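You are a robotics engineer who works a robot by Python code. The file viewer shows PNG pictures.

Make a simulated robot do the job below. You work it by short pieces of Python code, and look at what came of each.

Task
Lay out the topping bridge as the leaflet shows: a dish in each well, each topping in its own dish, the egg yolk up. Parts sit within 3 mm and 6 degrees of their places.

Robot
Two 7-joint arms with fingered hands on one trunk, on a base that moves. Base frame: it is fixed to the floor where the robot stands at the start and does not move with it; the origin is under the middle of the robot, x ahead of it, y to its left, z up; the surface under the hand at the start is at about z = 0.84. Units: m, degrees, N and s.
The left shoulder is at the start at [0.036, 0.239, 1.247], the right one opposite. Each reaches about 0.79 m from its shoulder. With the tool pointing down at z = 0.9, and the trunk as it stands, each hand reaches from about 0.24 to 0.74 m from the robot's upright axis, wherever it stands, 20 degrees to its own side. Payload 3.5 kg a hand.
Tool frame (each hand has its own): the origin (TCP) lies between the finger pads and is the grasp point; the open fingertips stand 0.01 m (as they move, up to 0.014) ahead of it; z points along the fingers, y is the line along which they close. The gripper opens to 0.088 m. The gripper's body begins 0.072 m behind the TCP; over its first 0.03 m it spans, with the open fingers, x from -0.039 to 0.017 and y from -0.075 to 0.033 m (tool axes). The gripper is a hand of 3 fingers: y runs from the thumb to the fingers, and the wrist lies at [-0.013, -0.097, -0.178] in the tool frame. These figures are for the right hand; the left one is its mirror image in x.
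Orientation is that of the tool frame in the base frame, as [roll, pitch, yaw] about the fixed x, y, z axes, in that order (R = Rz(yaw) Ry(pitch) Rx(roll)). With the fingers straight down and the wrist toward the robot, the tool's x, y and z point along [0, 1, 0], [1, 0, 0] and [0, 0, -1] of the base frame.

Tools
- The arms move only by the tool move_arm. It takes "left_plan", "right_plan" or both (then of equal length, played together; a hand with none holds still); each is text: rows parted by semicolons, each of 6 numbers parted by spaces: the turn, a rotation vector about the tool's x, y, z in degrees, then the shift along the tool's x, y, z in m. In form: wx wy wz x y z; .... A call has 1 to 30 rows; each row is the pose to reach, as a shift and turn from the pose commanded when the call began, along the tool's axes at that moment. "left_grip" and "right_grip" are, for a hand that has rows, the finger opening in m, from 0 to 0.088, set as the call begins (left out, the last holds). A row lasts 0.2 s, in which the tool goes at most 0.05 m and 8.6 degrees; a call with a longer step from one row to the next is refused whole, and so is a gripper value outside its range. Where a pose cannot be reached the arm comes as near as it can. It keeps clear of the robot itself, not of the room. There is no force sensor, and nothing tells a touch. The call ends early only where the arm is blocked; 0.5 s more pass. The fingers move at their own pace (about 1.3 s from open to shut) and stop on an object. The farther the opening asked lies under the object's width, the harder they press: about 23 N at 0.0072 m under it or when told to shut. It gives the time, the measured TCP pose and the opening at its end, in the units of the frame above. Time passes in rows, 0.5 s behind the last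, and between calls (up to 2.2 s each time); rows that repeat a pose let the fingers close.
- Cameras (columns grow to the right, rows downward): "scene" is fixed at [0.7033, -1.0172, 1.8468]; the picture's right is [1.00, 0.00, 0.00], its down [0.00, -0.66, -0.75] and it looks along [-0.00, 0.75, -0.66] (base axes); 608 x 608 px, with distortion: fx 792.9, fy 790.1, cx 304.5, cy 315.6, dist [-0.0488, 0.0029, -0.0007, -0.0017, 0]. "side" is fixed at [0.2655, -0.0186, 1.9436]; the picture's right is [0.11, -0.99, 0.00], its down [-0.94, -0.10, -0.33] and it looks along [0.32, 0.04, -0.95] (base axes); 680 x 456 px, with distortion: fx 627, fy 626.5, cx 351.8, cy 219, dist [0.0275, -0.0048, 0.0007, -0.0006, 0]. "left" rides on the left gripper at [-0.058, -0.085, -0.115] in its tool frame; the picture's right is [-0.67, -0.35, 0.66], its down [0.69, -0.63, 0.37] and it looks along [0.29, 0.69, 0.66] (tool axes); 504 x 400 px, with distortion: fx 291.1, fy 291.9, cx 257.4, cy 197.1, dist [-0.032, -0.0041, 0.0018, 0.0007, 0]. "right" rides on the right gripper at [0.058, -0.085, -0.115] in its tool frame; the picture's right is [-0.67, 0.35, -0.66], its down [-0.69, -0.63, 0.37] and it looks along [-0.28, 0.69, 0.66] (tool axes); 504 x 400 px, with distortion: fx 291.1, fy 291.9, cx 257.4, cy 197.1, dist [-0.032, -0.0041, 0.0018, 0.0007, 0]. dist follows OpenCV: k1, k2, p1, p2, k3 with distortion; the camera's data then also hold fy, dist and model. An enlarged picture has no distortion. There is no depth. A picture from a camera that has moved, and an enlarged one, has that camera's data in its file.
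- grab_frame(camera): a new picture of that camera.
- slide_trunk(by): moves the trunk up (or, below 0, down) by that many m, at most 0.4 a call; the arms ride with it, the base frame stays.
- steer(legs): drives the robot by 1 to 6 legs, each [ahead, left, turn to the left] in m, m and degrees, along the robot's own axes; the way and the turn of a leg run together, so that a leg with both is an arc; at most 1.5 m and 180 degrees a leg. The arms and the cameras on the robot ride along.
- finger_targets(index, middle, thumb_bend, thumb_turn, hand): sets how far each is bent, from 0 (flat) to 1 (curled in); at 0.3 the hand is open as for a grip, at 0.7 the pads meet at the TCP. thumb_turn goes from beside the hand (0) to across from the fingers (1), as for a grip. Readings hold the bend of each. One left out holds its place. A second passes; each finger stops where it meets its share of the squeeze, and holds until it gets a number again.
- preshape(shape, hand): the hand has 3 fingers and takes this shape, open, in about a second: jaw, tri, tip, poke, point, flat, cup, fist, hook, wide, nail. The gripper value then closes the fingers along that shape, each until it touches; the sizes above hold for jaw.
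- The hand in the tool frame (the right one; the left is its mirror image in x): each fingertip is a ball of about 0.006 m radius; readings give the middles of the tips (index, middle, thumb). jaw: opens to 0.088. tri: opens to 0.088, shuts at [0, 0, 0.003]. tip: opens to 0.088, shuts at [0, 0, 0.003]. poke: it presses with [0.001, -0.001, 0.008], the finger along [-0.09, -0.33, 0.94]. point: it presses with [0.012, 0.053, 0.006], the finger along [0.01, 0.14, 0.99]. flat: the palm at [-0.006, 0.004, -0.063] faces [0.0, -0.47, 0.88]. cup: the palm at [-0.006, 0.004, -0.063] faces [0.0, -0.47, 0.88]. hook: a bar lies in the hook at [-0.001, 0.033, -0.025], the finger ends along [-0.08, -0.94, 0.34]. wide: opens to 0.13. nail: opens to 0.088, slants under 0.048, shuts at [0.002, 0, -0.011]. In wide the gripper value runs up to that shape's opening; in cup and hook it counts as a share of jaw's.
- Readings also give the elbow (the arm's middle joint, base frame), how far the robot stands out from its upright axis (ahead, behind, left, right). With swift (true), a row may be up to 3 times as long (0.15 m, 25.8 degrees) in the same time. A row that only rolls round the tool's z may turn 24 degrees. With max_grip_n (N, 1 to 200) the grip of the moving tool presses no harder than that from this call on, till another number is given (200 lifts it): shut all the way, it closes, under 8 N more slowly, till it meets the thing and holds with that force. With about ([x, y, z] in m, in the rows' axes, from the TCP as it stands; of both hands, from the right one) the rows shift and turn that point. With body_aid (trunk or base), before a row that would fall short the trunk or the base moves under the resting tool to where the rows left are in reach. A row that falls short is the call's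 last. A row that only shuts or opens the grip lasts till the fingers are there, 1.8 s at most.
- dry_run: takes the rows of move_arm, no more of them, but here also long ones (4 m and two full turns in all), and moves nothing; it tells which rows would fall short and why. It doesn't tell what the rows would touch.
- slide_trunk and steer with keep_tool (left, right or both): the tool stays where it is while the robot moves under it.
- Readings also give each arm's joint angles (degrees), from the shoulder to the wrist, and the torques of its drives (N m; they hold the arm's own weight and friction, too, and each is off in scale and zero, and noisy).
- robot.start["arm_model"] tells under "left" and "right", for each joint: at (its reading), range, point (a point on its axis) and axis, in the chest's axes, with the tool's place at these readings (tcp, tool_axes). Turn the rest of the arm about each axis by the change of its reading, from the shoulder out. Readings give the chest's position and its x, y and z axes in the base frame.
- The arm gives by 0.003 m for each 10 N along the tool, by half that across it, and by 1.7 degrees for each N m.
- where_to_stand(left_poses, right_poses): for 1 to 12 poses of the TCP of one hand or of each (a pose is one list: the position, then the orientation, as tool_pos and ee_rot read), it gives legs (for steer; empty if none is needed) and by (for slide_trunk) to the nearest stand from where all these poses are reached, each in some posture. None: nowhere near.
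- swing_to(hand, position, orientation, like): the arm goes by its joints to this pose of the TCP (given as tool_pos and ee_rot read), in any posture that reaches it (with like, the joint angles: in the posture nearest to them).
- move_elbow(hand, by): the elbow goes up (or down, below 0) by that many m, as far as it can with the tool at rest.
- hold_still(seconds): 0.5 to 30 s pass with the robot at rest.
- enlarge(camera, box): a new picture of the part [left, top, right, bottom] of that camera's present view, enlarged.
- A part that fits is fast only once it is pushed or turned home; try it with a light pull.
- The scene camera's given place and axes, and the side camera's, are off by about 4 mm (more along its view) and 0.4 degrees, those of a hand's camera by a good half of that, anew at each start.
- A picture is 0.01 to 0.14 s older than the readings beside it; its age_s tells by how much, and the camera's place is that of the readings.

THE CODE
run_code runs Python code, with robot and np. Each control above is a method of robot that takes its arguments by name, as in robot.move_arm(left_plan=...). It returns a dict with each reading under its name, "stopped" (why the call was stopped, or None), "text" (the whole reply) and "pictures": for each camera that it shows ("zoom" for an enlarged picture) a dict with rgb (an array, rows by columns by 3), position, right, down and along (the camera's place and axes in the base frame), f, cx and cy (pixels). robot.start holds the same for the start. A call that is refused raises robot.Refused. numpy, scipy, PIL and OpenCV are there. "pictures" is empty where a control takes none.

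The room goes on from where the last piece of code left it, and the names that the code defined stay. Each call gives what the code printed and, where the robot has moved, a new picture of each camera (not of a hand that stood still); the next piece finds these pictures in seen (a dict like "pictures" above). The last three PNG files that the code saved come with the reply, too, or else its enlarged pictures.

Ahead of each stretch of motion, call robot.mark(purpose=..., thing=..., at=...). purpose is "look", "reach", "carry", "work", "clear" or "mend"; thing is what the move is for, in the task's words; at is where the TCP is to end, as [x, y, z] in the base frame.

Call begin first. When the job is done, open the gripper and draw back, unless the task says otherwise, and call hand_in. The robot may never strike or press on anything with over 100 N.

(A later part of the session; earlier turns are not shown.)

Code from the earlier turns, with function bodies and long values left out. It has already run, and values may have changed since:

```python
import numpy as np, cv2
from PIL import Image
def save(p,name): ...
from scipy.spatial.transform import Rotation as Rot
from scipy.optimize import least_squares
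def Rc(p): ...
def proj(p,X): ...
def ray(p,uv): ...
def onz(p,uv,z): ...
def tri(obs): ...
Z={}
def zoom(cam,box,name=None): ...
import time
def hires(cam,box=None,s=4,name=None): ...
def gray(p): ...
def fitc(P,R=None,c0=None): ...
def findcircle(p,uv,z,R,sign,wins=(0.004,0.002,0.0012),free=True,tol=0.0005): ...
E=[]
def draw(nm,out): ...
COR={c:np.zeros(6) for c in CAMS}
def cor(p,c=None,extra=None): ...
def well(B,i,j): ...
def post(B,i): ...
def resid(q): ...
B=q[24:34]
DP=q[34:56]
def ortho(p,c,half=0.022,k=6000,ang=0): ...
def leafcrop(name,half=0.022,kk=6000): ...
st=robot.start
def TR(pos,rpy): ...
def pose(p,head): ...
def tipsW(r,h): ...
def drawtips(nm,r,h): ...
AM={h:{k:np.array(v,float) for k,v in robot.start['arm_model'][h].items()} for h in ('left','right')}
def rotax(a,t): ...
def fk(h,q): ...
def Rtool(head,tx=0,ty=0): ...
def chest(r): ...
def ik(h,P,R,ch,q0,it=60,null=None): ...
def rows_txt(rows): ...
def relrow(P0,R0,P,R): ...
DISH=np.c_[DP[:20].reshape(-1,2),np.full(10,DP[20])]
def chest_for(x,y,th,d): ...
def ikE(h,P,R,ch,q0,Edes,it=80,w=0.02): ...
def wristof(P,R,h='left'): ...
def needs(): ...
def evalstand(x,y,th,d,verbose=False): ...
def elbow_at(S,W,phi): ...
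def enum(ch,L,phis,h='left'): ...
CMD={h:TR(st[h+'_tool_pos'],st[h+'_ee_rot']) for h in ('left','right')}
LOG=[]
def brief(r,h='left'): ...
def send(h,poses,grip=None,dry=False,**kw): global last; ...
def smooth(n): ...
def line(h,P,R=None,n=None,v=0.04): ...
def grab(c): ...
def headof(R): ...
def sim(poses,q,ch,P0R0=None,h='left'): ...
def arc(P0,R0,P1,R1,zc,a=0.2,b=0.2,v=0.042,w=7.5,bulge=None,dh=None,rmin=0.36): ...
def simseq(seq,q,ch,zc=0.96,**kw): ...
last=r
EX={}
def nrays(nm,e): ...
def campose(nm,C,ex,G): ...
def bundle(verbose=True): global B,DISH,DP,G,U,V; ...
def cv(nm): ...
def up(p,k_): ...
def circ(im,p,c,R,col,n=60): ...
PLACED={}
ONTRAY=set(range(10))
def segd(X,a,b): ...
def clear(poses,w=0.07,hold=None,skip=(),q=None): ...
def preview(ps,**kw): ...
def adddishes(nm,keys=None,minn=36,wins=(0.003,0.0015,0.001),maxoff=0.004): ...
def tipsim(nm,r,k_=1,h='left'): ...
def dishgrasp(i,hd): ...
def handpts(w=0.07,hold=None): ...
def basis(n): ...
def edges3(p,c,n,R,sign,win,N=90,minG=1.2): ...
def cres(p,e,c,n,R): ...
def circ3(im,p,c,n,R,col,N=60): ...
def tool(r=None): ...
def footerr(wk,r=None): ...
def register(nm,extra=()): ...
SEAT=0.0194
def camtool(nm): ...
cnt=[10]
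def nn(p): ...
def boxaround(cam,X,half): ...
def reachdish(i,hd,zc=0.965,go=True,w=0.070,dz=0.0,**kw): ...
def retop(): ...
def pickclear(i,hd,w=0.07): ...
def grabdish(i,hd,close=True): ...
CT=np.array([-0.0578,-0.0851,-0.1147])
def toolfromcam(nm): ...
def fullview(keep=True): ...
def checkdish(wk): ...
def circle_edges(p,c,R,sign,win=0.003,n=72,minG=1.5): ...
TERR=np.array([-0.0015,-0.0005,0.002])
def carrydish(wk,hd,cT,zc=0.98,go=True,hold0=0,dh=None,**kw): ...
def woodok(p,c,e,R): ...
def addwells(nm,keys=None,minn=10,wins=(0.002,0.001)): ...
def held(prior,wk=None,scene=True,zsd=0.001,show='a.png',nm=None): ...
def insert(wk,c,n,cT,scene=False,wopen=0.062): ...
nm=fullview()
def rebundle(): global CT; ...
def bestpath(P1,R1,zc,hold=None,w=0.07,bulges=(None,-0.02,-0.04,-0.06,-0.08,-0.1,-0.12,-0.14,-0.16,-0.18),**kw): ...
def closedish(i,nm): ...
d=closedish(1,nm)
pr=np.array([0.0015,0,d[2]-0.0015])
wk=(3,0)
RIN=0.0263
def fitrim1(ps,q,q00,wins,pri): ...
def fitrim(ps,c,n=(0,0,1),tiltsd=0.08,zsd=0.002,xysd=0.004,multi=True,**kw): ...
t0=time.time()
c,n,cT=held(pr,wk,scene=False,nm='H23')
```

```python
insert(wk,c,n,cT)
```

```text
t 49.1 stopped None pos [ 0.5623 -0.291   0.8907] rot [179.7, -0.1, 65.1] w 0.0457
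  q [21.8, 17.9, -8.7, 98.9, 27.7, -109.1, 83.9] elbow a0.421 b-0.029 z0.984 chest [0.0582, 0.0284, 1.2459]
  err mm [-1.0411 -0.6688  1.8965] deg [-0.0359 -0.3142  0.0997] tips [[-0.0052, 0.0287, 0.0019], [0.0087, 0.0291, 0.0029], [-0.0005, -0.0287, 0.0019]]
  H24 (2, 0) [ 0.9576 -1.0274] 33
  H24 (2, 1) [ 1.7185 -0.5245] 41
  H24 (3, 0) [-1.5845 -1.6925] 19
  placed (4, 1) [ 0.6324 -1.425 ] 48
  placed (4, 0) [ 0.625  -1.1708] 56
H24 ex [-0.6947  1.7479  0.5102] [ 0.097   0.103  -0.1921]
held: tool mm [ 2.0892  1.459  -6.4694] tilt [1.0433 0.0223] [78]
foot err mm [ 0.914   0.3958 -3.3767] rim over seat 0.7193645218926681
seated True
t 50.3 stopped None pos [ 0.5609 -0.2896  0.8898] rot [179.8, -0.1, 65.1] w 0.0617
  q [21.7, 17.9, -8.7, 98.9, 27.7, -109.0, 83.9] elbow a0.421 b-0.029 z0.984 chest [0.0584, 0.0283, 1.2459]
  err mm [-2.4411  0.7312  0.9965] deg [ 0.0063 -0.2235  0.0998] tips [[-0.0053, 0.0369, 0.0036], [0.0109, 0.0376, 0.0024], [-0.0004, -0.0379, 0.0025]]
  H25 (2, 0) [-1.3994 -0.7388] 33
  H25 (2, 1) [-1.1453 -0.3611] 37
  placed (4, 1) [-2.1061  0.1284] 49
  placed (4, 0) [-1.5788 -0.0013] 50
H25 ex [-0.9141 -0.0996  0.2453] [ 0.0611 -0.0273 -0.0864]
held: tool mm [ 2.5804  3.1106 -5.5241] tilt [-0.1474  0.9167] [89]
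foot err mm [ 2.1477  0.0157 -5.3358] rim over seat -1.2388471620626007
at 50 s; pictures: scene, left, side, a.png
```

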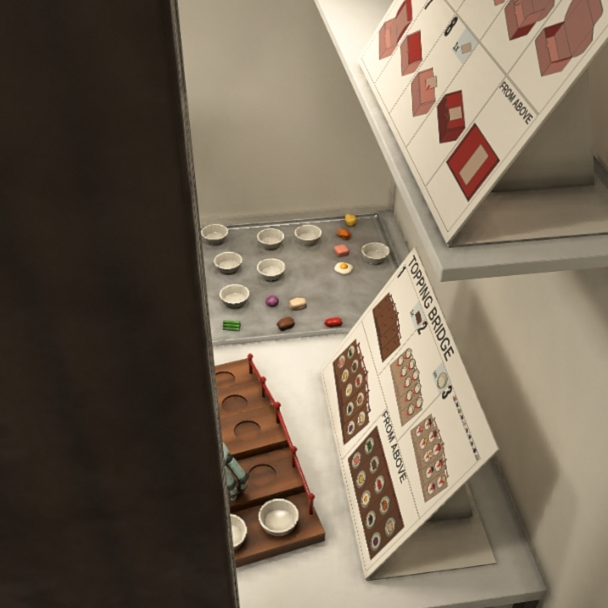

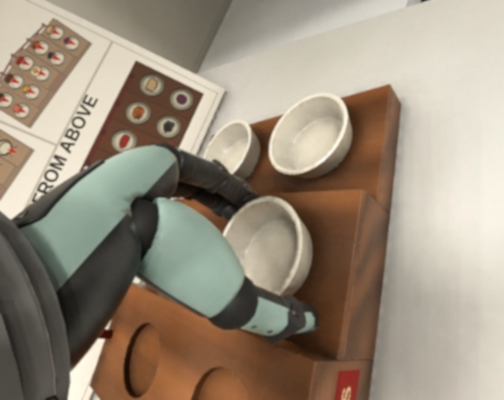

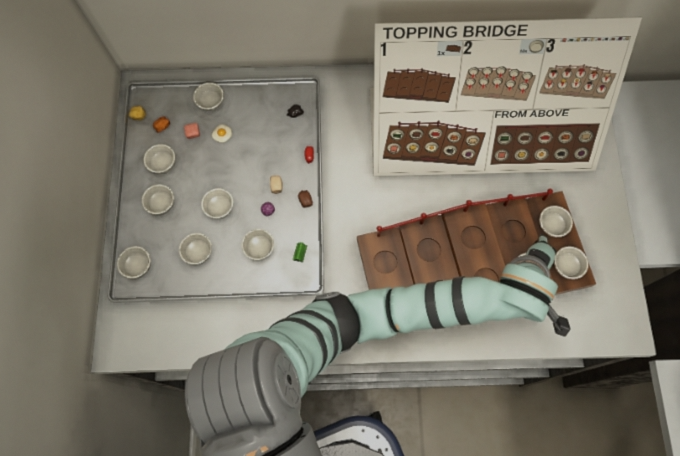

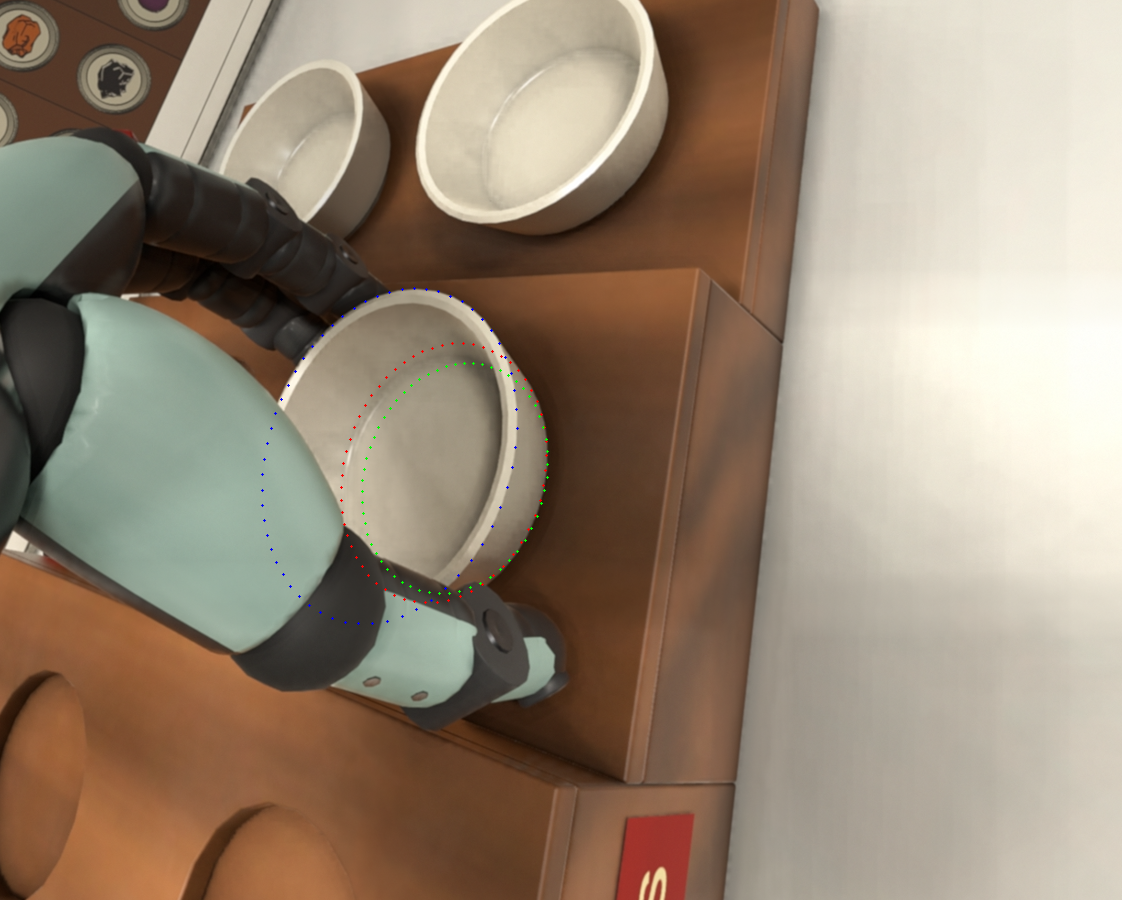

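```python
E[:]=[x for x in E if x[0] not in('H24','H25')]
ps=reachdish(0,10,zc=0.975,w=0.068)
nm=fullview(); PLACED[(3,0)]=checkdish((3,0))
P,R=toolfromcam(nm); print('dish in tool',R.T@(DISH[0]-P)*1000)
for v,c in (('H25',PLACED[(3,0)]),('H19',PLACED[(4,0)]),(nm,DISH[0]),('G20',DISH[1]),('G12',DISH[3])):
    p=cv(v); o=[]
    for Rr,sn in ((0.029,-1),(0.0263,1)):
        e=edges3(p,c,np.array([0,0,1.]),Rr,sn,0.001,minG=0.8); o.append(np.median(cres(p,e,c,np.array([0,0,1.]),Rr))*1000)
    print(v,o)
im=tipsim(nm,last); circ(im,cv(nm),DISH[0],0.029,(0,0,255)); Image.fromarray(im).save('a.png')
```

```text
q -11 46 60 53 49 -62 18 | E a0.50 b0.20 z1.06 | zmin 0.975 bmax 0.21 lat 0.31 err 0.0000 margin 23 rows 24
ends [('bridge', 0.0042, 0), ('W30', 0.0051, 0), ('table', 0.0093, 23), ('egg', 0.0113, 23), ('ham', 0.0163, 23), ('post', 0.0189, 5), ('W40', 0.02, 0)]
mid [('post', 0.0189, 1), ('wallB', 0.0283, 15), ('rail', 0.0284, 1)]
every row is in reach
t 55.6 stopped None pos [0.8493 0.3286 0.8631] rot [180.0, 0.1, 100.2] w 0.068
  q [-11.6, 46.7, 61.7, 53.7, 49.6, -63.7, 19.0] elbow a0.502 b0.197 z1.061 chest [0.0575, 0.0284, 1.2442]
  err mm [ 0.5991 -0.7176  0.806 ] deg [-0.0985 -0.0175  0.2   ] tips [[-0.0054, 0.039, 0.0043], [0.0105, 0.0392, 0.0034], [-0.0004, -0.0406, 0.0029]]
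G26 0 [ 0.2778 -0.238 ] 44
G26 ex [-0.0821  0.2536 -0.0606] [-0.0187 -0.0097  0.0008]
dish (3, 0) side: off mm [1.1993 0.4586] R 0.02898 72
dish in tool [ 1.4961  0.1301 -3.5214]
H25 [np.float64(-0.047203544603465625), np.float64(-0.03468398520410296)]
H19 [np.float64(0.18533205028747024), np.float64(0.22329989493738087)]
G26 [np.float64(-0.03578154575762868), np.float64(-0.00437948315454989)]
G20 [np.float64(-0.03481626668069837), np.float64(0.021889909572733734)]
G12 [np.float64(-0.284268824915496), np.float64(-0.2621115072955309)]
at 56 s; pictures: scene, left, side, a.png
```

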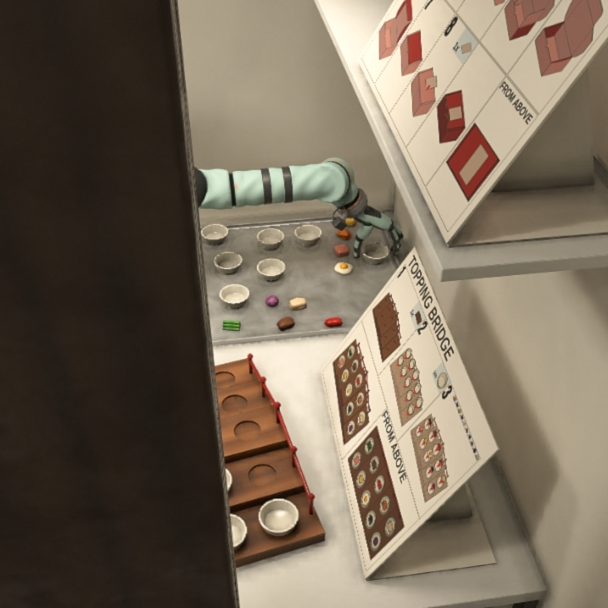

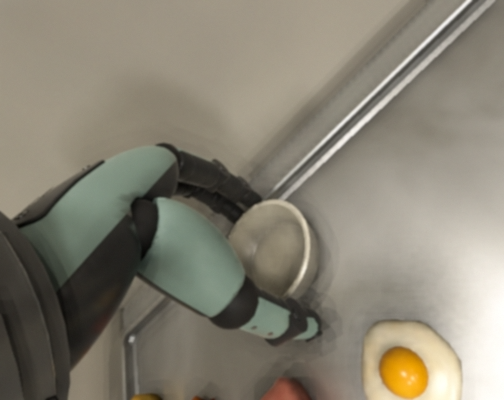

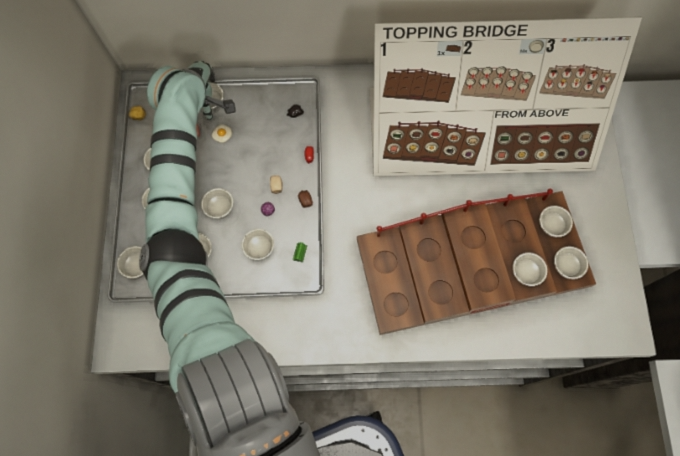

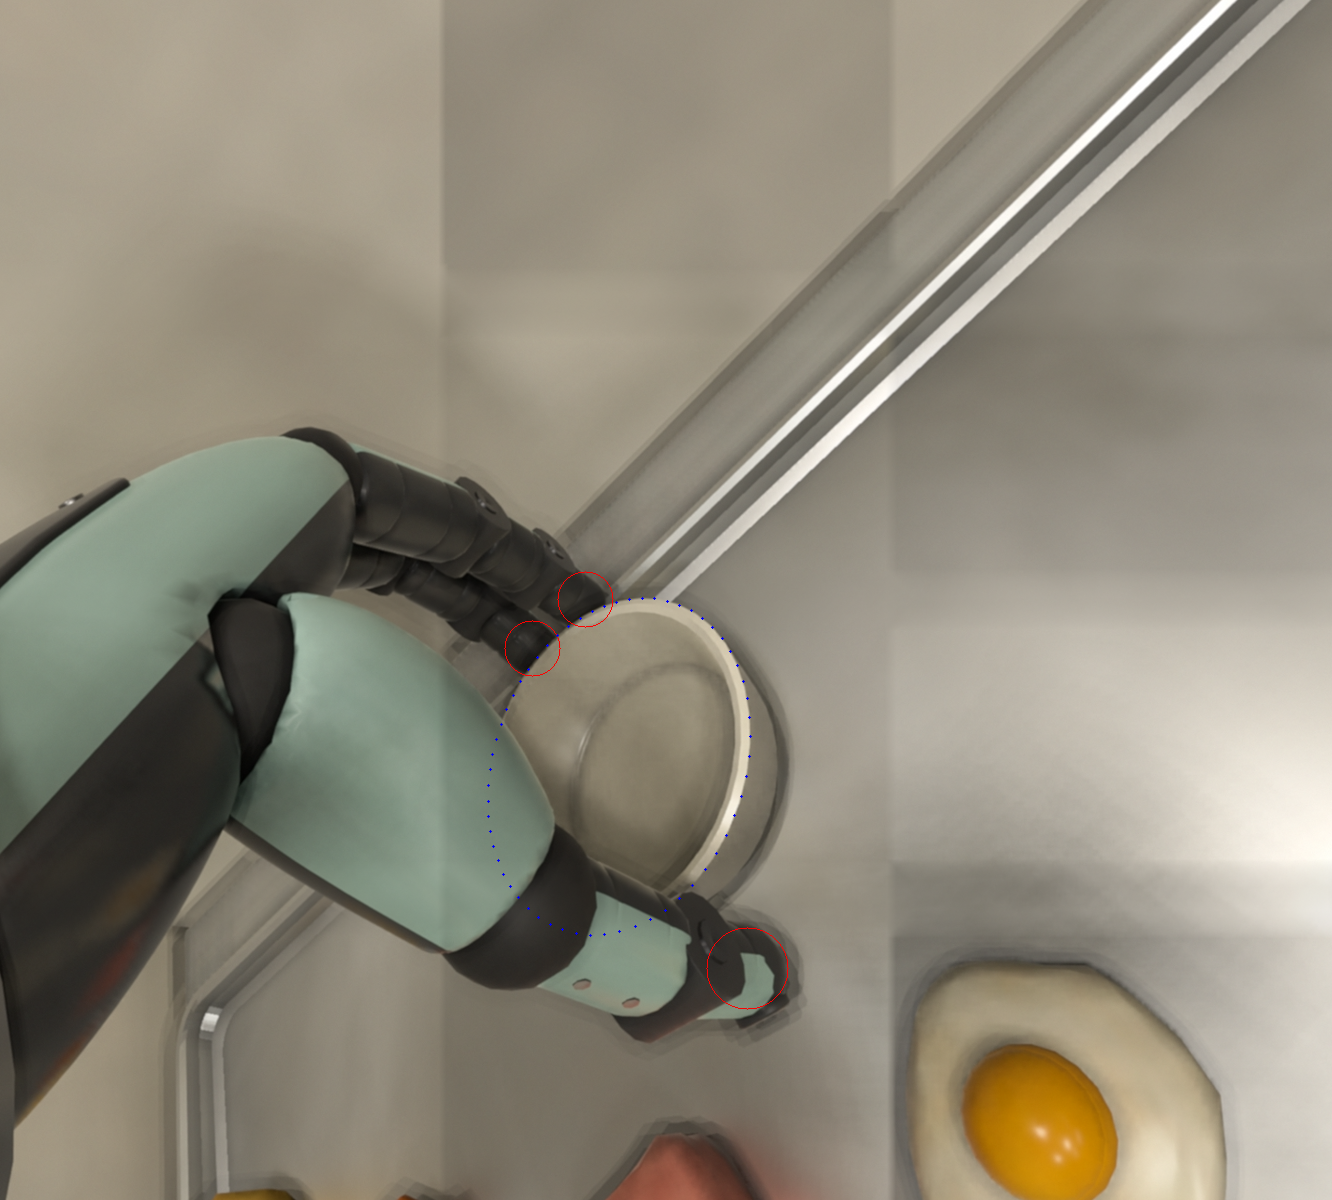

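```python
d=closedish(0,nm)
pr=np.array([0.0017,0.0006,d[2]-0.0018])
wk=(2,0); ps=carrydish(wk,-28,pr,zc=0.98)
c,n,cT=held(pr,wk,scene=False,zsd=0.0007)
```

```text
dish in tool mm [ 1.4961  0.1301 -3.5214]
t 57.7 stopped None pos [0.848  0.3296 0.8626] rot [-179.9, 0.2, 100.2] w 0.0464
  q [-11.7, 46.6, 61.7, 53.9, 49.7, -63.9, 19.1] elbow a0.503 b0.194 z1.059 chest [0.0584, 0.0288, 1.2451]
  err mm [-0.7009  0.2824  0.306 ] deg [-0.2144  0.0634  0.1998] tips [[-0.0059, 0.0294, 0.0027], [0.0096, 0.0286, 0.0028], [0.0006, -0.0298, 0.0015]]
q 10 19 -5 118 35 -119 82 | E a0.41 b0.03 z0.97 | zmin 0.964 bmax 0.21 lat 0.32 err 0.0000 margin 15 rows 23
path [('bridge', 0.0012, 22), ('egg', 0.0205, 0), ('ham', 0.0228, 0), ('W30', 0.0229, 22), ('wallB', 0.0286, 1)]
mid []
seated+open [('bridge', 0.0037, 0), ('W30', 0.0171, 0)]
every row is in reach
t 63.3 stopped None pos [ 0.537  -0.2162  0.9189] rot [180.0, 0.0, 62.1] w 0.0448
  q [10.3, 19.4, -5.2, 119.7, 35.9, -120.1, 83.7] elbow a0.415 b0.033 z0.966 chest [0.0585, 0.0273, 1.2444]
  err mm [-1.1493  0.1089  1.0501] deg [0.  0.  0.1] tips [[-0.0059, 0.0294, 0.0027], [0.0086, 0.0289, 0.0036], [0.0, -0.0287, 0.0018]]
  H28 (1, 0) [-0.9159 -0.6676] 38
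  H28 (1, 1) [-1.4288 -0.8839] 60
  H28 (2, 0) [-0.4385 -0.3783] 29
  H28 (3, 1) [-2.0172 -0.017 ] 42
  placed (4, 1) [-2.151   0.1457] 34
  placed (3, 0) [-1.3066 -0.0203] 71
H28 ex [-0.3816  0.0117 -0.3251] [ 0.0382 -0.1609  0.001 ]
held: tool mm [ 2.4989  2.6792 -5.6416] tilt [1.5606 1.0937] [78]
foot err mm [1.58   0.166  5.6532] rim over seat 9.74022035923125
at 63 s; pictures: scene, left, side, a.png
```

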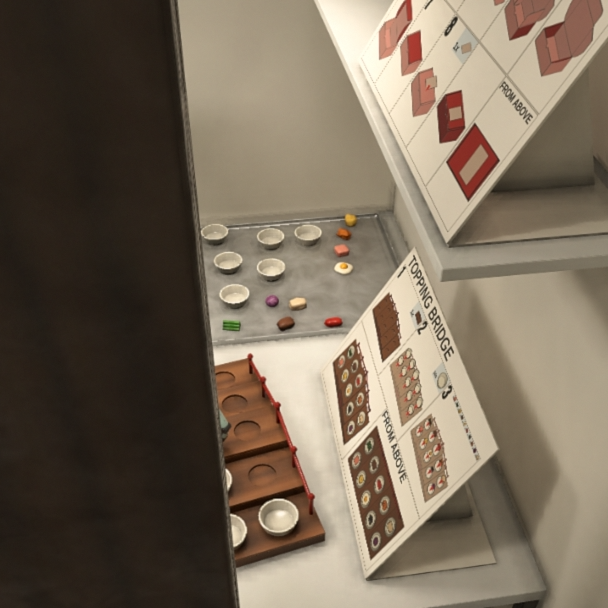

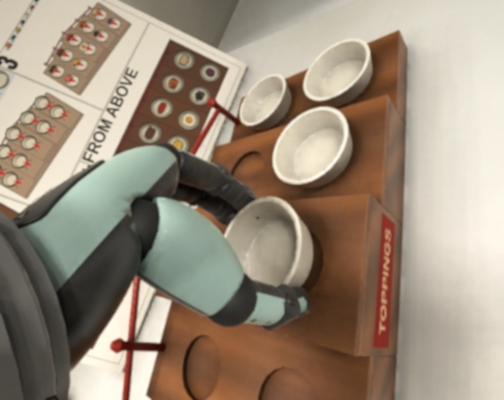

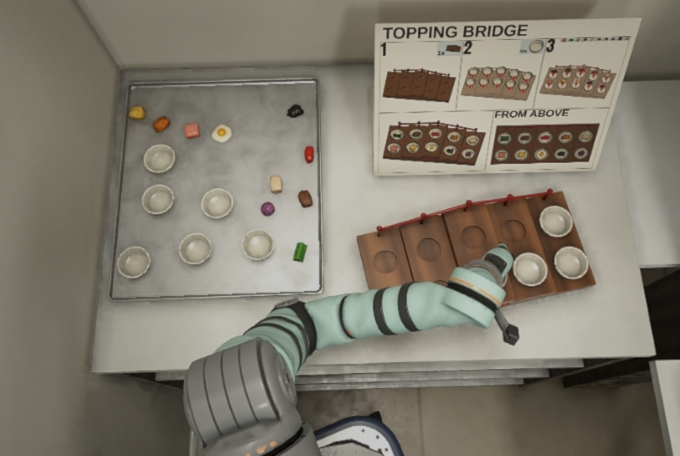

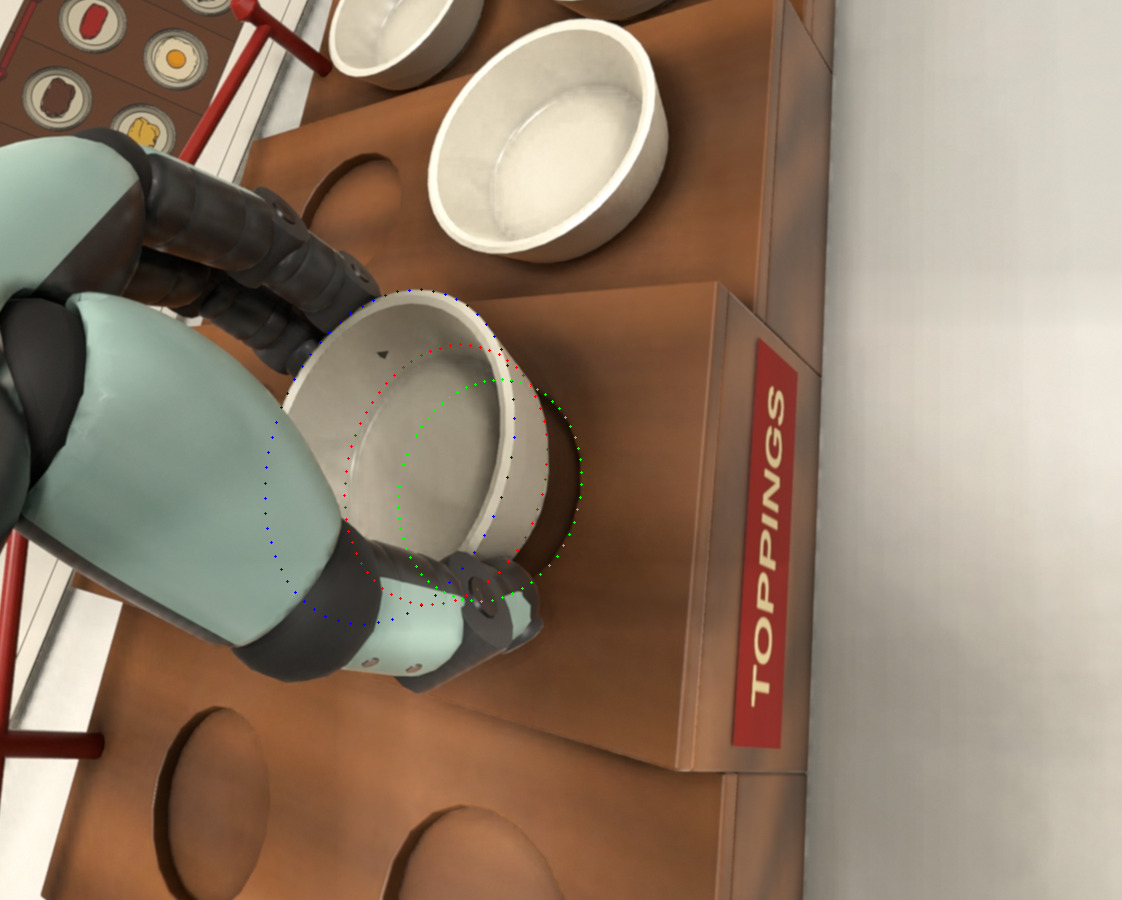

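```python
def insert(wk,c,n,cT,scene=False,wopen=0.064):
    e=c-0.0235*n-well(B,*wk); e[:2]=0.7*e[:2]+0.3*(c-well(B,*wk))[:2]; dz=c[2]-well(B,*wk)[2]-SEAT+0.0006
    P0,R0=CMD['left']; lat=np.array([-e[0],-e[1],0])*1.05
    ps=[(P0+lat*a-[0,0,dz*b],R0) for a,b in ((0.8,0.12),(1,0.4),(1,0.75),(1,1))]
    send('left',ps)
    c,n,cT2=held(cT,wk,scene=scene,zsd=0.001); E[:]=[x for x in E if x[0]!='H%d'%(cnt[0]-(1 if scene else 0))]
    ok=abs(c[2]-well(B,*wk)[2]-SEAT)<0.0018 and np.linalg.norm(n[:2])<0.06
    print('seated',ok)
    if ok:
        robot.mark(purpose='clear',thing='dish',at=(CMD['left'][0]+[0,0,0.06]).tolist())
        send('left',[CMD['left']],grip=wopen)
        c,n,cT2=held(cT2,wk,scene=scene,zsd=0.001); E[:]=[x for x in E if x[0]!='H%d'%(cnt[0]-(1 if scene else 0))]
        PLACED[wk]=np.r_[c[:2],well(B,*wk)[2]+SEAT]
    return ok
insert(wk,c,n,cT)
q=np.array(last['left_joint angles']); ch=chest(last); cur=CMD['left']
for nme,P,hd_ in (('D6',DISH[6],-10),('w31',well(B,3,1)+[0,0,.015],-115),('D4',DISH[4],45),('w21',well(B,2,1)+[0,0,.015],-55),('D5',DISH[5],35),('w10',well(B,1,0)+[0,0,.015],5),('D8',DISH[8],35),('w11',well(B,1,1)+[0,0,.015],53),('D7',DISH[7],30),('w00',well(B,0,0)+[0,0,.015],10),('D9',DISH[9],35),('w01',well(B,0,1)+[0,0,.015],53)):
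    ps=arc(*cur,P,Rtool(hd_),0.97 if nme not in('w00','D9','w01') else 0.93,a=.16,b=.18); q0=q; q,t=sim(ps,q,ch,cur); cur=ps[-1]; print(nme,hd_,t); 
    if nme[0]=='w': print('    ',clear(ps[-1:],w=0.064,q=q)[:4])
```

```text
t 64.4 stopped None pos [ 0.5354 -0.2162  0.909 ] rot [179.9, 0.0, 62.1] w 0.0448
  q [9.5, 19.9, -6.3, 118.7, 34.4, -117.5, 83.6] elbow a0.412 b0.039 z0.964 chest [0.0586, 0.0273, 1.2444]
  err mm [-0.8887  0.4245  1.4903] deg [-0.0469 -0.0883  0.1   ] tips [[-0.0059, 0.0294, 0.0027], [0.0086, 0.0289, 0.0036], [0.0, -0.0287, 0.0018]]
  H29 (1, 0) [-0.8097 -0.8451] 38
  H29 (1, 1) [-1.1331 -0.8906] 56
  H29 (3, 1) [-1.6162  0.0405] 38
  placed (4, 1) [-1.9036  0.2246] 29
  placed (3, 0) [-1.379   0.0717] 53
H29 ex [-0.8722 -0.176  -0.5143] [-0.0108 -0.0094 -0.0366]
held: tool mm [ 2.6069  2.8954 -5.77  ] tilt [1.2579 0.7361] [82]
foot err mm [ 0.9974  0.2088 -4.2202] rim over seat -0.12783259957474535
seated True
t 65.7 stopped None pos [ 0.5353 -0.2161  0.9089] rot [180.0, 0.0, 62.1] w 0.0656
  q [9.5, 19.9, -6.3, 118.7, 34.5, -117.5, 83.6] elbow a0.412 b0.039 z0.964 chest [0.0585, 0.0273, 1.2444]
  err mm [-0.9887  0.5245  1.3903] deg [0.  0.  0.1] tips [[-0.005, 0.038, 0.0041], [0.0099, 0.0383, 0.0039], [0.0005, -0.0388, 0.0032]]
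  H30 (1, 0) [-0.8296 -0.8206] 38
  H30 (1, 1) [-1.1475 -0.9174] 60
  H30 (3, 1) [-1.5884  0.0131] 38
  placed (4, 1) [-1.8354  0.1993] 29
  placed (3, 0) [-1.3433  0.0548] 58
H30 ex [-0.8591 -0.1733 -0.451 ] [-0.0135 -0.01   -0.0318]
held: tool mm [ 2.4837  2.5537 -5.9799] tilt [-0.0202  0.0858] [88]
foot err mm [ 1.0428  0.6861 -4.1232] rim over seat -0.02318420380012509
D6 -10 q -32 8 64 112 64 -79 13 | E a0.29 b0.25 z1.00 | zmin 0.965 bmax 0.28 lat 0.30 err 0.0000 margin 12 rows 19
w31 -115 q 29 34 5 68 92 -98 -30 | E a0.51 b-0.03 z1.04 | zmin 1.003 bmax 0.28 lat 0.30 err 0.0000 margin 18 rows 22
     [('bridge', 0.0029, 0), ('rail', 0.0143, 0), ('W30', 0.0156, 0), ('W41', 0.0165, 0)]
D4 45 q -29 26 63 89 39 -85 71 | E a0.39 b0.26 z1.02 | zmin 1.025 bmax 0.27 lat 0.39 err 0.0000 margin 20 rows 28
w21 -55 q 6 31 7 110 54 -94 40 | E a0.47 b0.07 z0.99 | zmin 0.990 bmax 0.27 lat 0.39 err 0.0000 margin 13 rows 21
     [('bridge', 0.005, 0), ('rail', 0.0156, 0), ('post', 0.0293, 0)]
D5 35 q -35 11 65 107 43 -82 59 | E a0.30 b0.27 z1.01 | zmin 0.992 bmax 0.29 lat 0.31 err 0.0000 margin 12 rows 21
w10 5 q 2 11 -7 123 28 -141 118 | E a0.36 b0.06 z0.95 | zmin 0.946 bmax 0.28 lat 0.27 err 0.0000 margin 9 rows 21
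     [('bridge', 0.005, 0)]
D8 35 q -36 7 33 133 29 -108 99 | E a0.27 b0.25 z1.00 | zmin 0.946 bmax 0.25 lat 0.27 err 0.0000 margin 2 rows 18
w11 53 q 20 -4 22 103 11 -152 140 | E a0.32 b-0.05 z0.96 | zmin 0.951 bmax 0.25 lat 0.21 err 0.0000 margin 2 rows 16
     [('rail', 0.0018, 0), ('bridge', 0.005, 0), ('post', 0.0063, 0)]
D7 30 q -40 -6 56 130 36 -85 61 | E a0.20 b0.24 z1.01 | zmin 0.954 bmax 0.26 lat 0.21 err 0.0000 margin 3 rows 19
w00 10 q -13 0 -3 132 7 -125 102 | E a0.27 b0.12 z0.95 | zmin 0.941 bmax 0.25 lat 0.21 err 0.0000 margin 7 rows 18
     [('bridge', 0.005, 0), ('table', 0.0217, 0)]
D9 35 q -45 -9 68 121 46 -74 47 | E a0.18 b0.26 z1.03 | zmin 0.942 bmax 0.28 lat 0.19 err 0.0000 margin 7 rows 20
w01 53 q 7 -10 23 117 2 -141 126 | E a0.28 b0.00 z0.95 | zmin 0.945 bmax 0.27 lat 0.19 err 0.0000 margin 12 rows 18
     [('bridge', 0.005, 0), ('post', 0.0063, 0), ('rail', 0.0105, 0), ('table', 0.0217, 0)]
at 66 s; pictures: scene, left, side, a.png
```

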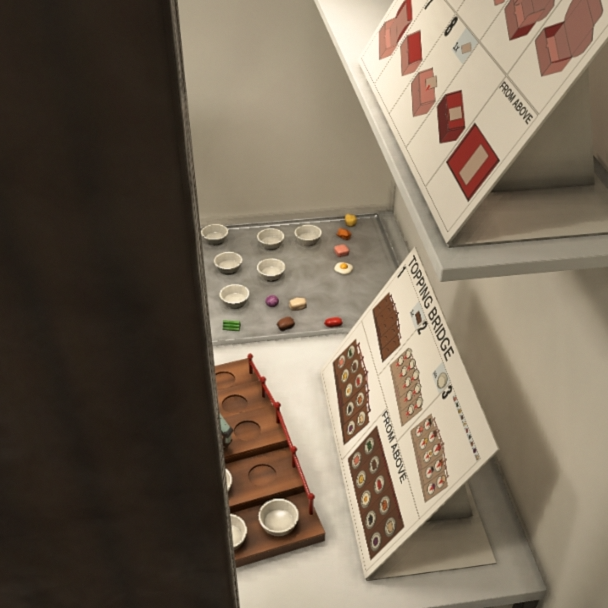

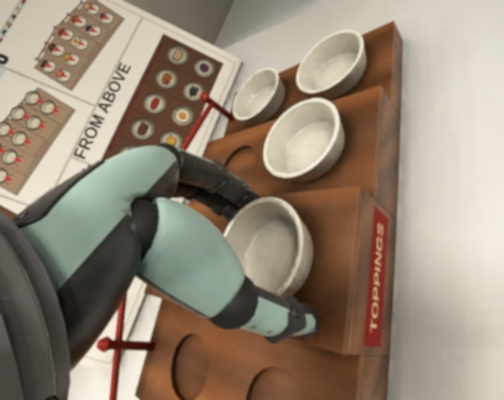

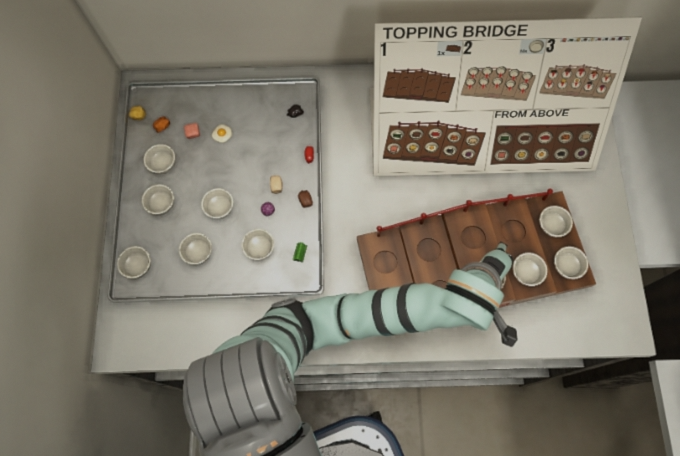

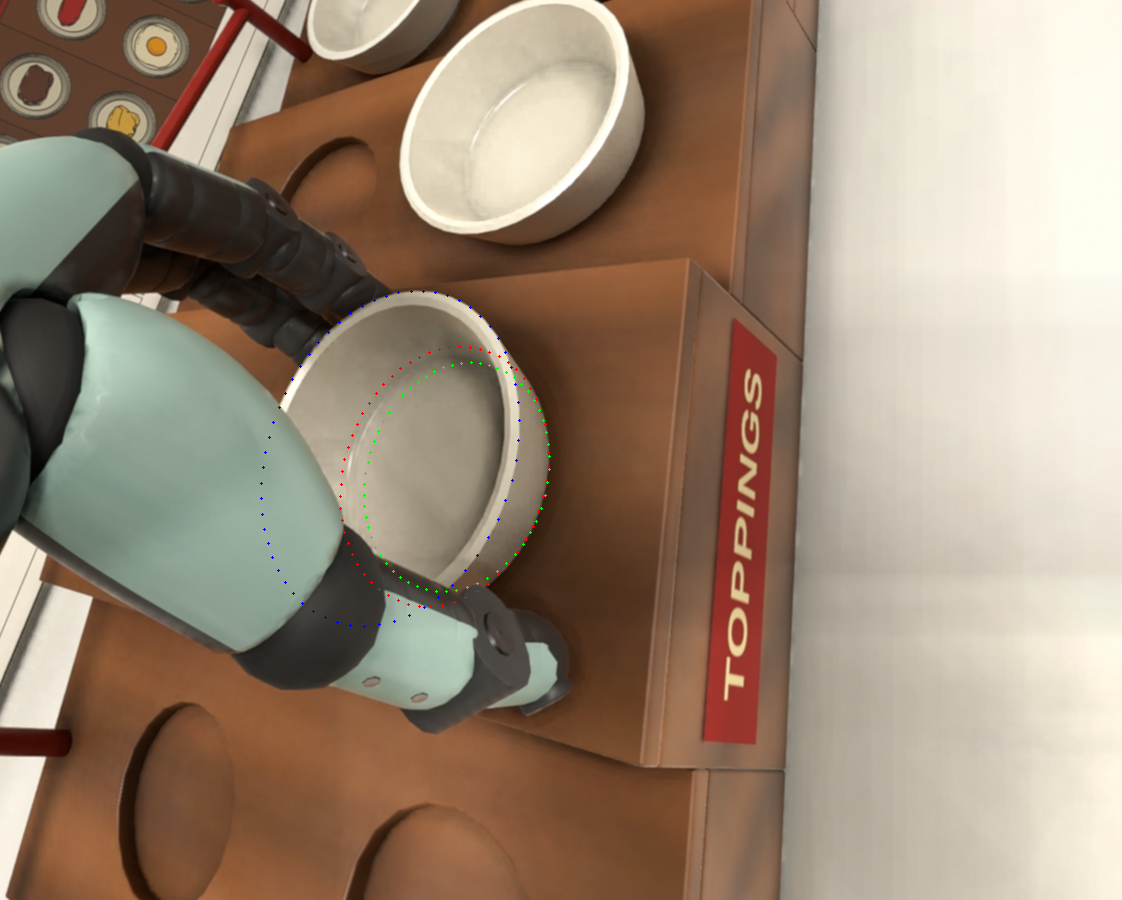

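```python
ps=reachdish(6,5,zc=0.96,w=0.068)
nm=fullview(); PLACED[(2,0)]=checkdish((2,0))
P,R=toolfromcam(nm); print('dish in tool',R.T@(DISH[6]-P)*1000)
```

```text
q -35 9 57 115 50 -76 36 | E a0.29 b0.26 z1.01 | zmin 0.965 bmax 0.28 lat 0.30 err 0.0000 margin 12 rows 19
ends [('W20', 0.0051, 0), ('bridge', 0.0085, 0), ('table', 0.0093, 18), ('D7', 0.0156, 18), ('W30', 0.0189, 0), ('post', 0.0248, 3), ('rail', 0.0271, 4)]
mid [('rail', 0.0271, 0), ('post', 0.0299, 1)]
every row is in reach
t 70.5 stopped None pos [0.6317 0.2719 0.8641] rot [-180.0, 0.1, 95.0] w 0.069
  q [-39.3, 12.3, 53.8, 115.4, 50.6, -74.0, 40.2] elbow a0.295 b0.281 z1.023 chest [0.0572, 0.0295, 1.2463]
  err mm [-0.4053  0.3207  1.806 ] deg [-0.0996 -0.0087 -0.    ] tips [[-0.0057, 0.0393, 0.0038], [0.0093, 0.0397, 0.0038], [0.0003, -0.041, 0.0034]]
G31 5 [-1.4404 -1.1273] 56
G31 6 [-1.5156  0.0899] 41
G31 ex [-0.4942 -0.8804 -0.2718] [ 0.0329 -0.0353 -0.0217]
dish (2, 0) side: off mm [1.1596 0.7435] R 0.02897 72
dish in tool [ 1.1105  0.4744 -3.627 ]
at 71 s; pictures: scene, left, side, 454_zoom.png, 455_zoom.png, 457_zoom.png
```

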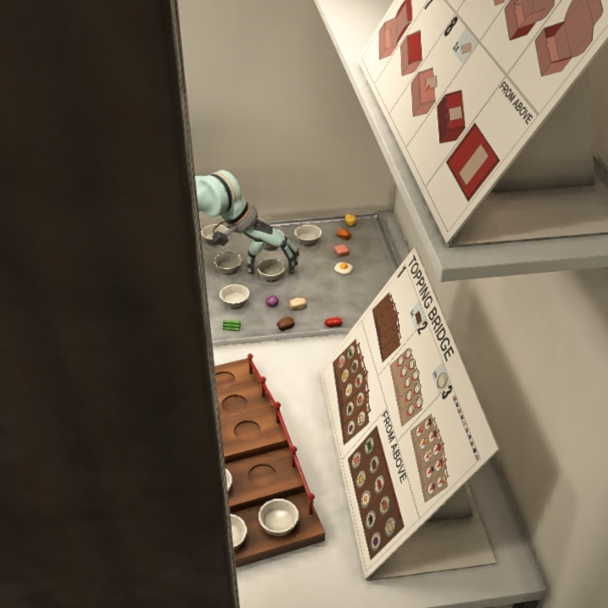

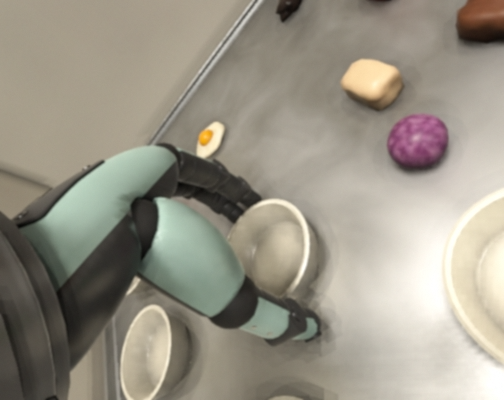

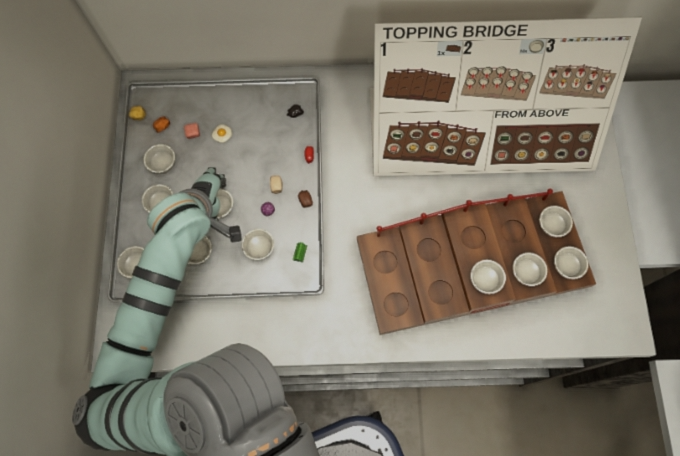

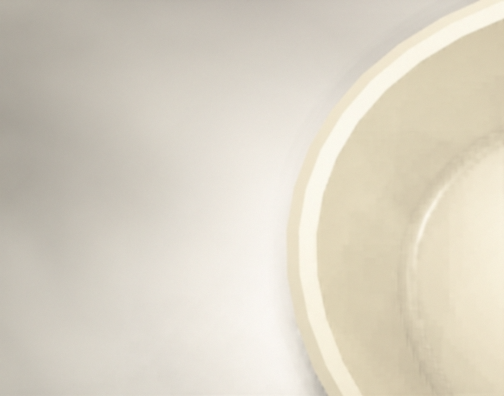

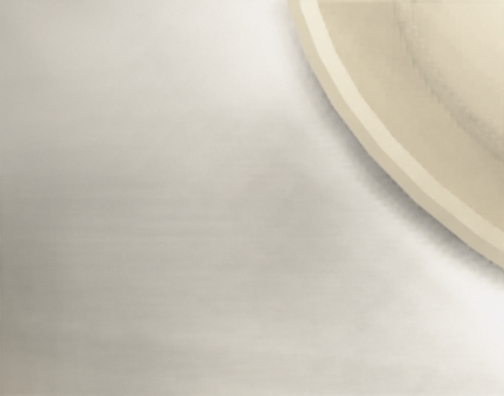

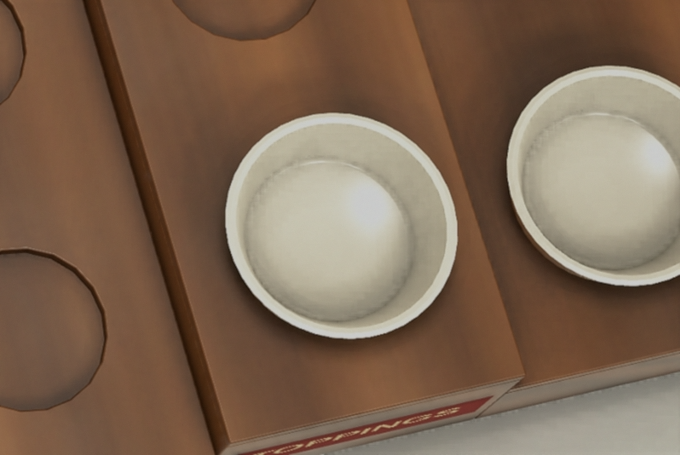

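```python
def swivel(q,ch):
    J=ch[0]+fk('left',q)[2]@ch[1].T; S,El,W=J[1],J[3],J[5]; n=(W-S)/np.linalg.norm(W-S)
    dn=np.array([0,0,-1.]); dn-=n*(dn@n); dn/=np.linalg.norm(dn); lf=np.cross(n,dn); return np.degrees(np.arctan2((El-S)@lf,(El-S)@dn))
LL=[l for l in LOG if l[0]=='left']; ch=chest(last)
def simw(poses,q,prev,k=0.0,mode=0,Wt=None,sub=2):
    lo,hi=AM['left']['range'].T; q=np.array(q,float); Wi=np.ones(7) if Wt is None else 1/Wt
    for P,R in poses:
        for s in range(1,sub+1):
            Pm=prev[0]+(P-prev[0])*s/sub; Rm=prev[1]@Rot.from_rotvec(Rot.from_matrix(prev[1].T@R).as_rotvec()*s/sub).as_matrix()
            Pt=ch[1].T@(Pm-ch[0]); Rt=ch[1].T@Rm
            for it in range(3):
                p,r_,pts,axs=fk('left',q); e=np.r_[Pt-p,0.2*Rot.from_matrix(Rt@r_.T).as_rotvec()]
                J=np.vstack([np.cross(axs,p-pts).T,0.2*axs.T]); Jp=(Wi[:,None]*J.T)@np.linalg.inv(J@(Wi[:,None]*J.T)+1e-6*np.eye(6))
                dq=np.degrees(Jp@e)
                if it==0 and k:
                    g=(lo+hi)/2-q if mode==0 else np.array(st['left_joint angles'])-q
                    dq+=k*(np.eye(7)-Jp@J)@g/sub
                q=np.clip(q+dq,lo,hi)
        prev=(P,R)
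    return q
for i in range(1,len(LL)):
    if len(LL[i][1])<2: continue
    q0=np.array(LL[i-1][2]['left_joint angles']); q1=np.array(LL[i][2]['left_joint angles'])
    o=[swivel(simw(LL[i][1],q0,LL[i-1][1][-1],k,m),ch) for k,m in ((0,0),(0.005,0),(0.005,1))]
    print(len(LL[i][1]),'start %.1f real %.1f'%(swivel(q0,ch),swivel(q1,ch)),'sim',np.round(o,1))
```

```text
5 start 27.5 real 28.3 sim [27.9 28.  28.1]
22 start 28.3 real 20.8 sim [21.7 20.6 23.2]
3 start 20.8 real 21.5 sim [22.2 21.9 22.6]
3 start 21.5 real 21.8 sim [22.4 22.1 22.8]
23 start 21.8 real 29.0 sim [29.6 30.8 29.6]
25 start 28.9 real 24.5 sim [23.1 24.4 23.1]
4 start 24.5 real 25.0 sim [25.8 25.3 26.2]
24 start 25.0 real 34.6 sim [36.1 34.5 37.1]
23 start 34.6 real 21.9 sim [20.6 18.4 22.1]
4 start 21.9 real 22.5 sim [23.4 22.7 23.7]
24 start 22.5 real 36.0 sim [36.9 35.4 37.5]
23 start 36.1 real 22.1 sim [21.5 20.  22.2]
4 start 22.1 real 23.0 sim [23.8 23.1 24. ]
19 start 23.0 real 52.8 sim [48.  47.3 47.2]
at 71 s; pictures: none, as the robot has not moved
```

```python
d=closedish(6,nm)
pr=np.array([0.0020,0.0012,d[2]-0.0018]); wk=(3,1); hd=-115
R=Rtool(hd); P=well(B,*wk)+[0,0,0.0235+0.006]-R@pr-TERR
for bg in (-0.06,-0.04,-0.02,0.0,0.03):
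    ps=arc(*CMD['left'],P,R,0.975,bulge=bg,a=.16,b=.18,v=0.04); q,t=sim(ps,np.array(last['left_joint angles']),chest(last),CMD['left']); print(bg,round(swivel(q,ch)),t,clear(ps[3:-3],w=0.05,hold='dish')[:3])
```

```text
dish in tool mm [ 1.1105  0.4744 -3.627 ]
t 71.8 stopped None pos [0.6318 0.2718 0.864 ] rot [-180.0, 0.1, 95.0] w 0.0497
  q [-39.3, 12.3, 53.8, 115.4, 50.6, -74.0, 40.2] elbow a0.295 b0.281 z1.023 chest [0.0573, 0.0295, 1.2463]
  err mm [-0.3053  0.2207  1.706 ] deg [-0.0996 -0.0087 -0.    ] tips [[-0.0059, 0.0313, 0.0035], [0.0102, 0.0299, 0.0034], [0.0, -0.0319, 0.0023]]
-0.06 41 q 29 40 -1 68 97 -93 -30 | E a0.52 b-0.02 z1.06 | zmin 1.024 bmax 0.31 lat 0.31 err 0.0000 margin 18 rows 23 [('post', 0.0085, 15), ('rail', 0.0122, 15), ('wallL', 0.0198, 2)]
-0.04 41 q 29 40 -1 68 97 -93 -30 | E a0.52 b-0.02 z1.06 | zmin 1.024 bmax 0.31 lat 0.31 err 0.0000 margin 20 rows 23 [('post', 0.0061, 14), ('rail', 0.0119, 15), ('wallL', 0.0209, 1)]
-0.02 41 q 29 40 -1 68 97 -93 -30 | E a0.52 b-0.02 z1.06 | zmin 1.024 bmax 0.31 lat 0.31 err 0.0000 margin 22 rows 23 [('post', 0.0047, 14), ('rail', 0.0121, 15), ('wallL', 0.0215, 1)]
0.0 40 q 29 39 -1 68 97 -93 -30 | E a0.52 b-0.02 z1.06 | zmin 1.024 bmax 0.31 lat 0.31 err 0.0000 margin 23 rows 23 [('post', 0.0071, 14), ('rail', 0.0127, 15), ('wallL', 0.0222, 1)]
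0.03 40 q 29 39 0 68 97 -94 -30 | E a0.52 b-0.02 z1.06 | zmin 1.024 bmax 0.31 lat 0.31 err 0.0000 margin 23 rows 23 [('post', 0.0126, 16), ('rail', 0.0144, 15), ('leaflet', 0.0164, 8)]
at 72 s; pictures: scene, left, side
```

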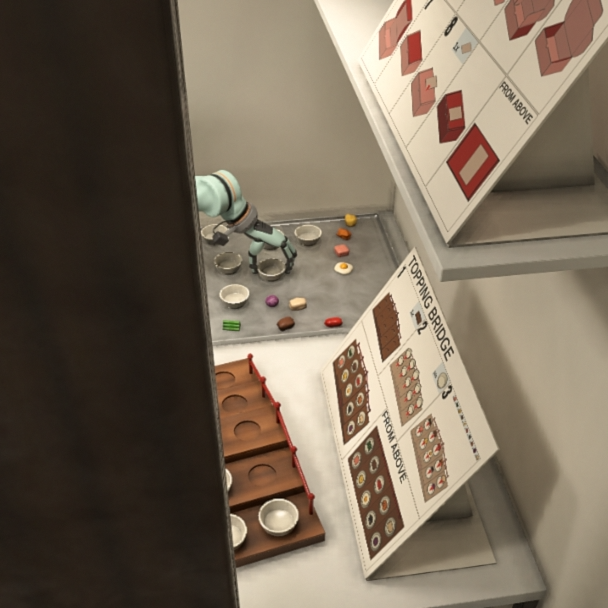

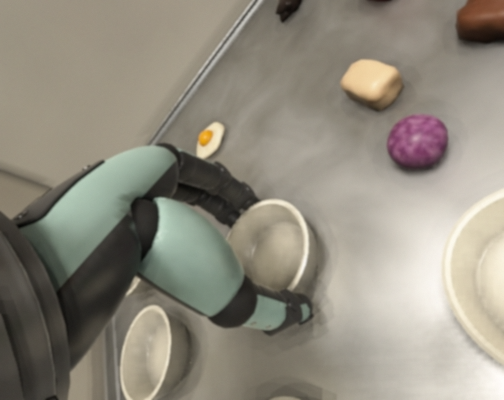

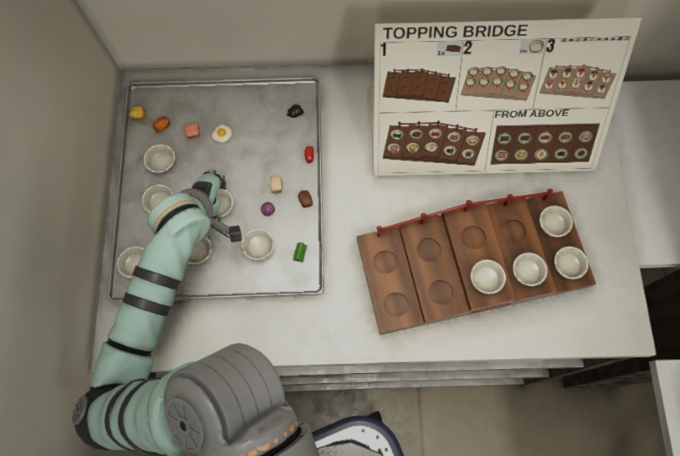

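```python
robot.mark(purpose='carry',thing='dish (elbow away from the wall first)',at=(P-[0,0,.01]).tolist())
r=robot.move_elbow(hand='left',by=-0.06); last=r; brief(r); print(swivel(np.array(r['left_joint angles']),chest(r)))
ps=carrydish(wk,hd,pr,zc=0.99,go=False,bulges=(-0.06,))
```

```text
t 72.9 stopped None pos [0.6315 0.2714 0.8638] rot [179.9, 0.2, 94.9] w 0.0465
  q [-20.8, 2.3, 72.5, 116.0, 51.5, -87.4, 23.4] elbow a0.289 b0.192 z0.968 chest [0.0574, 0.0292, 1.2466]
  err mm [-0.6053 -0.1793  1.506 ] deg [-0.1906 -0.1169 -0.0998] tips [[-0.0057, 0.0293, 0.0038], [0.009, 0.0288, 0.0032], [0.0, -0.0298, 0.0026]]
27.657912328929317
q 31 26 18 68 85 -110 -30 | E a0.48 b-0.05 z1.03 | zmin 0.968 bmax 0.22 lat 0.28 err 0.0000 margin 16 rows 24
path [('bridge', 0.0011, 23), ('post', 0.0129, 18), ('rail', 0.0139, 22), ('W30', 0.0197, 23), ('W41', 0.0243, 23), ('D7', 0.0247, 0)]
mid [('post', 0.0129, 14), ('rail', 0.0228, 14)]
seated+open [('bridge', 0.0008, 0), ('W30', 0.0138, 0), ('rail', 0.0158, 0), ('W41', 0.0181, 0)]
every row is in reach
at 73 s; pictures: scene, left, side
```

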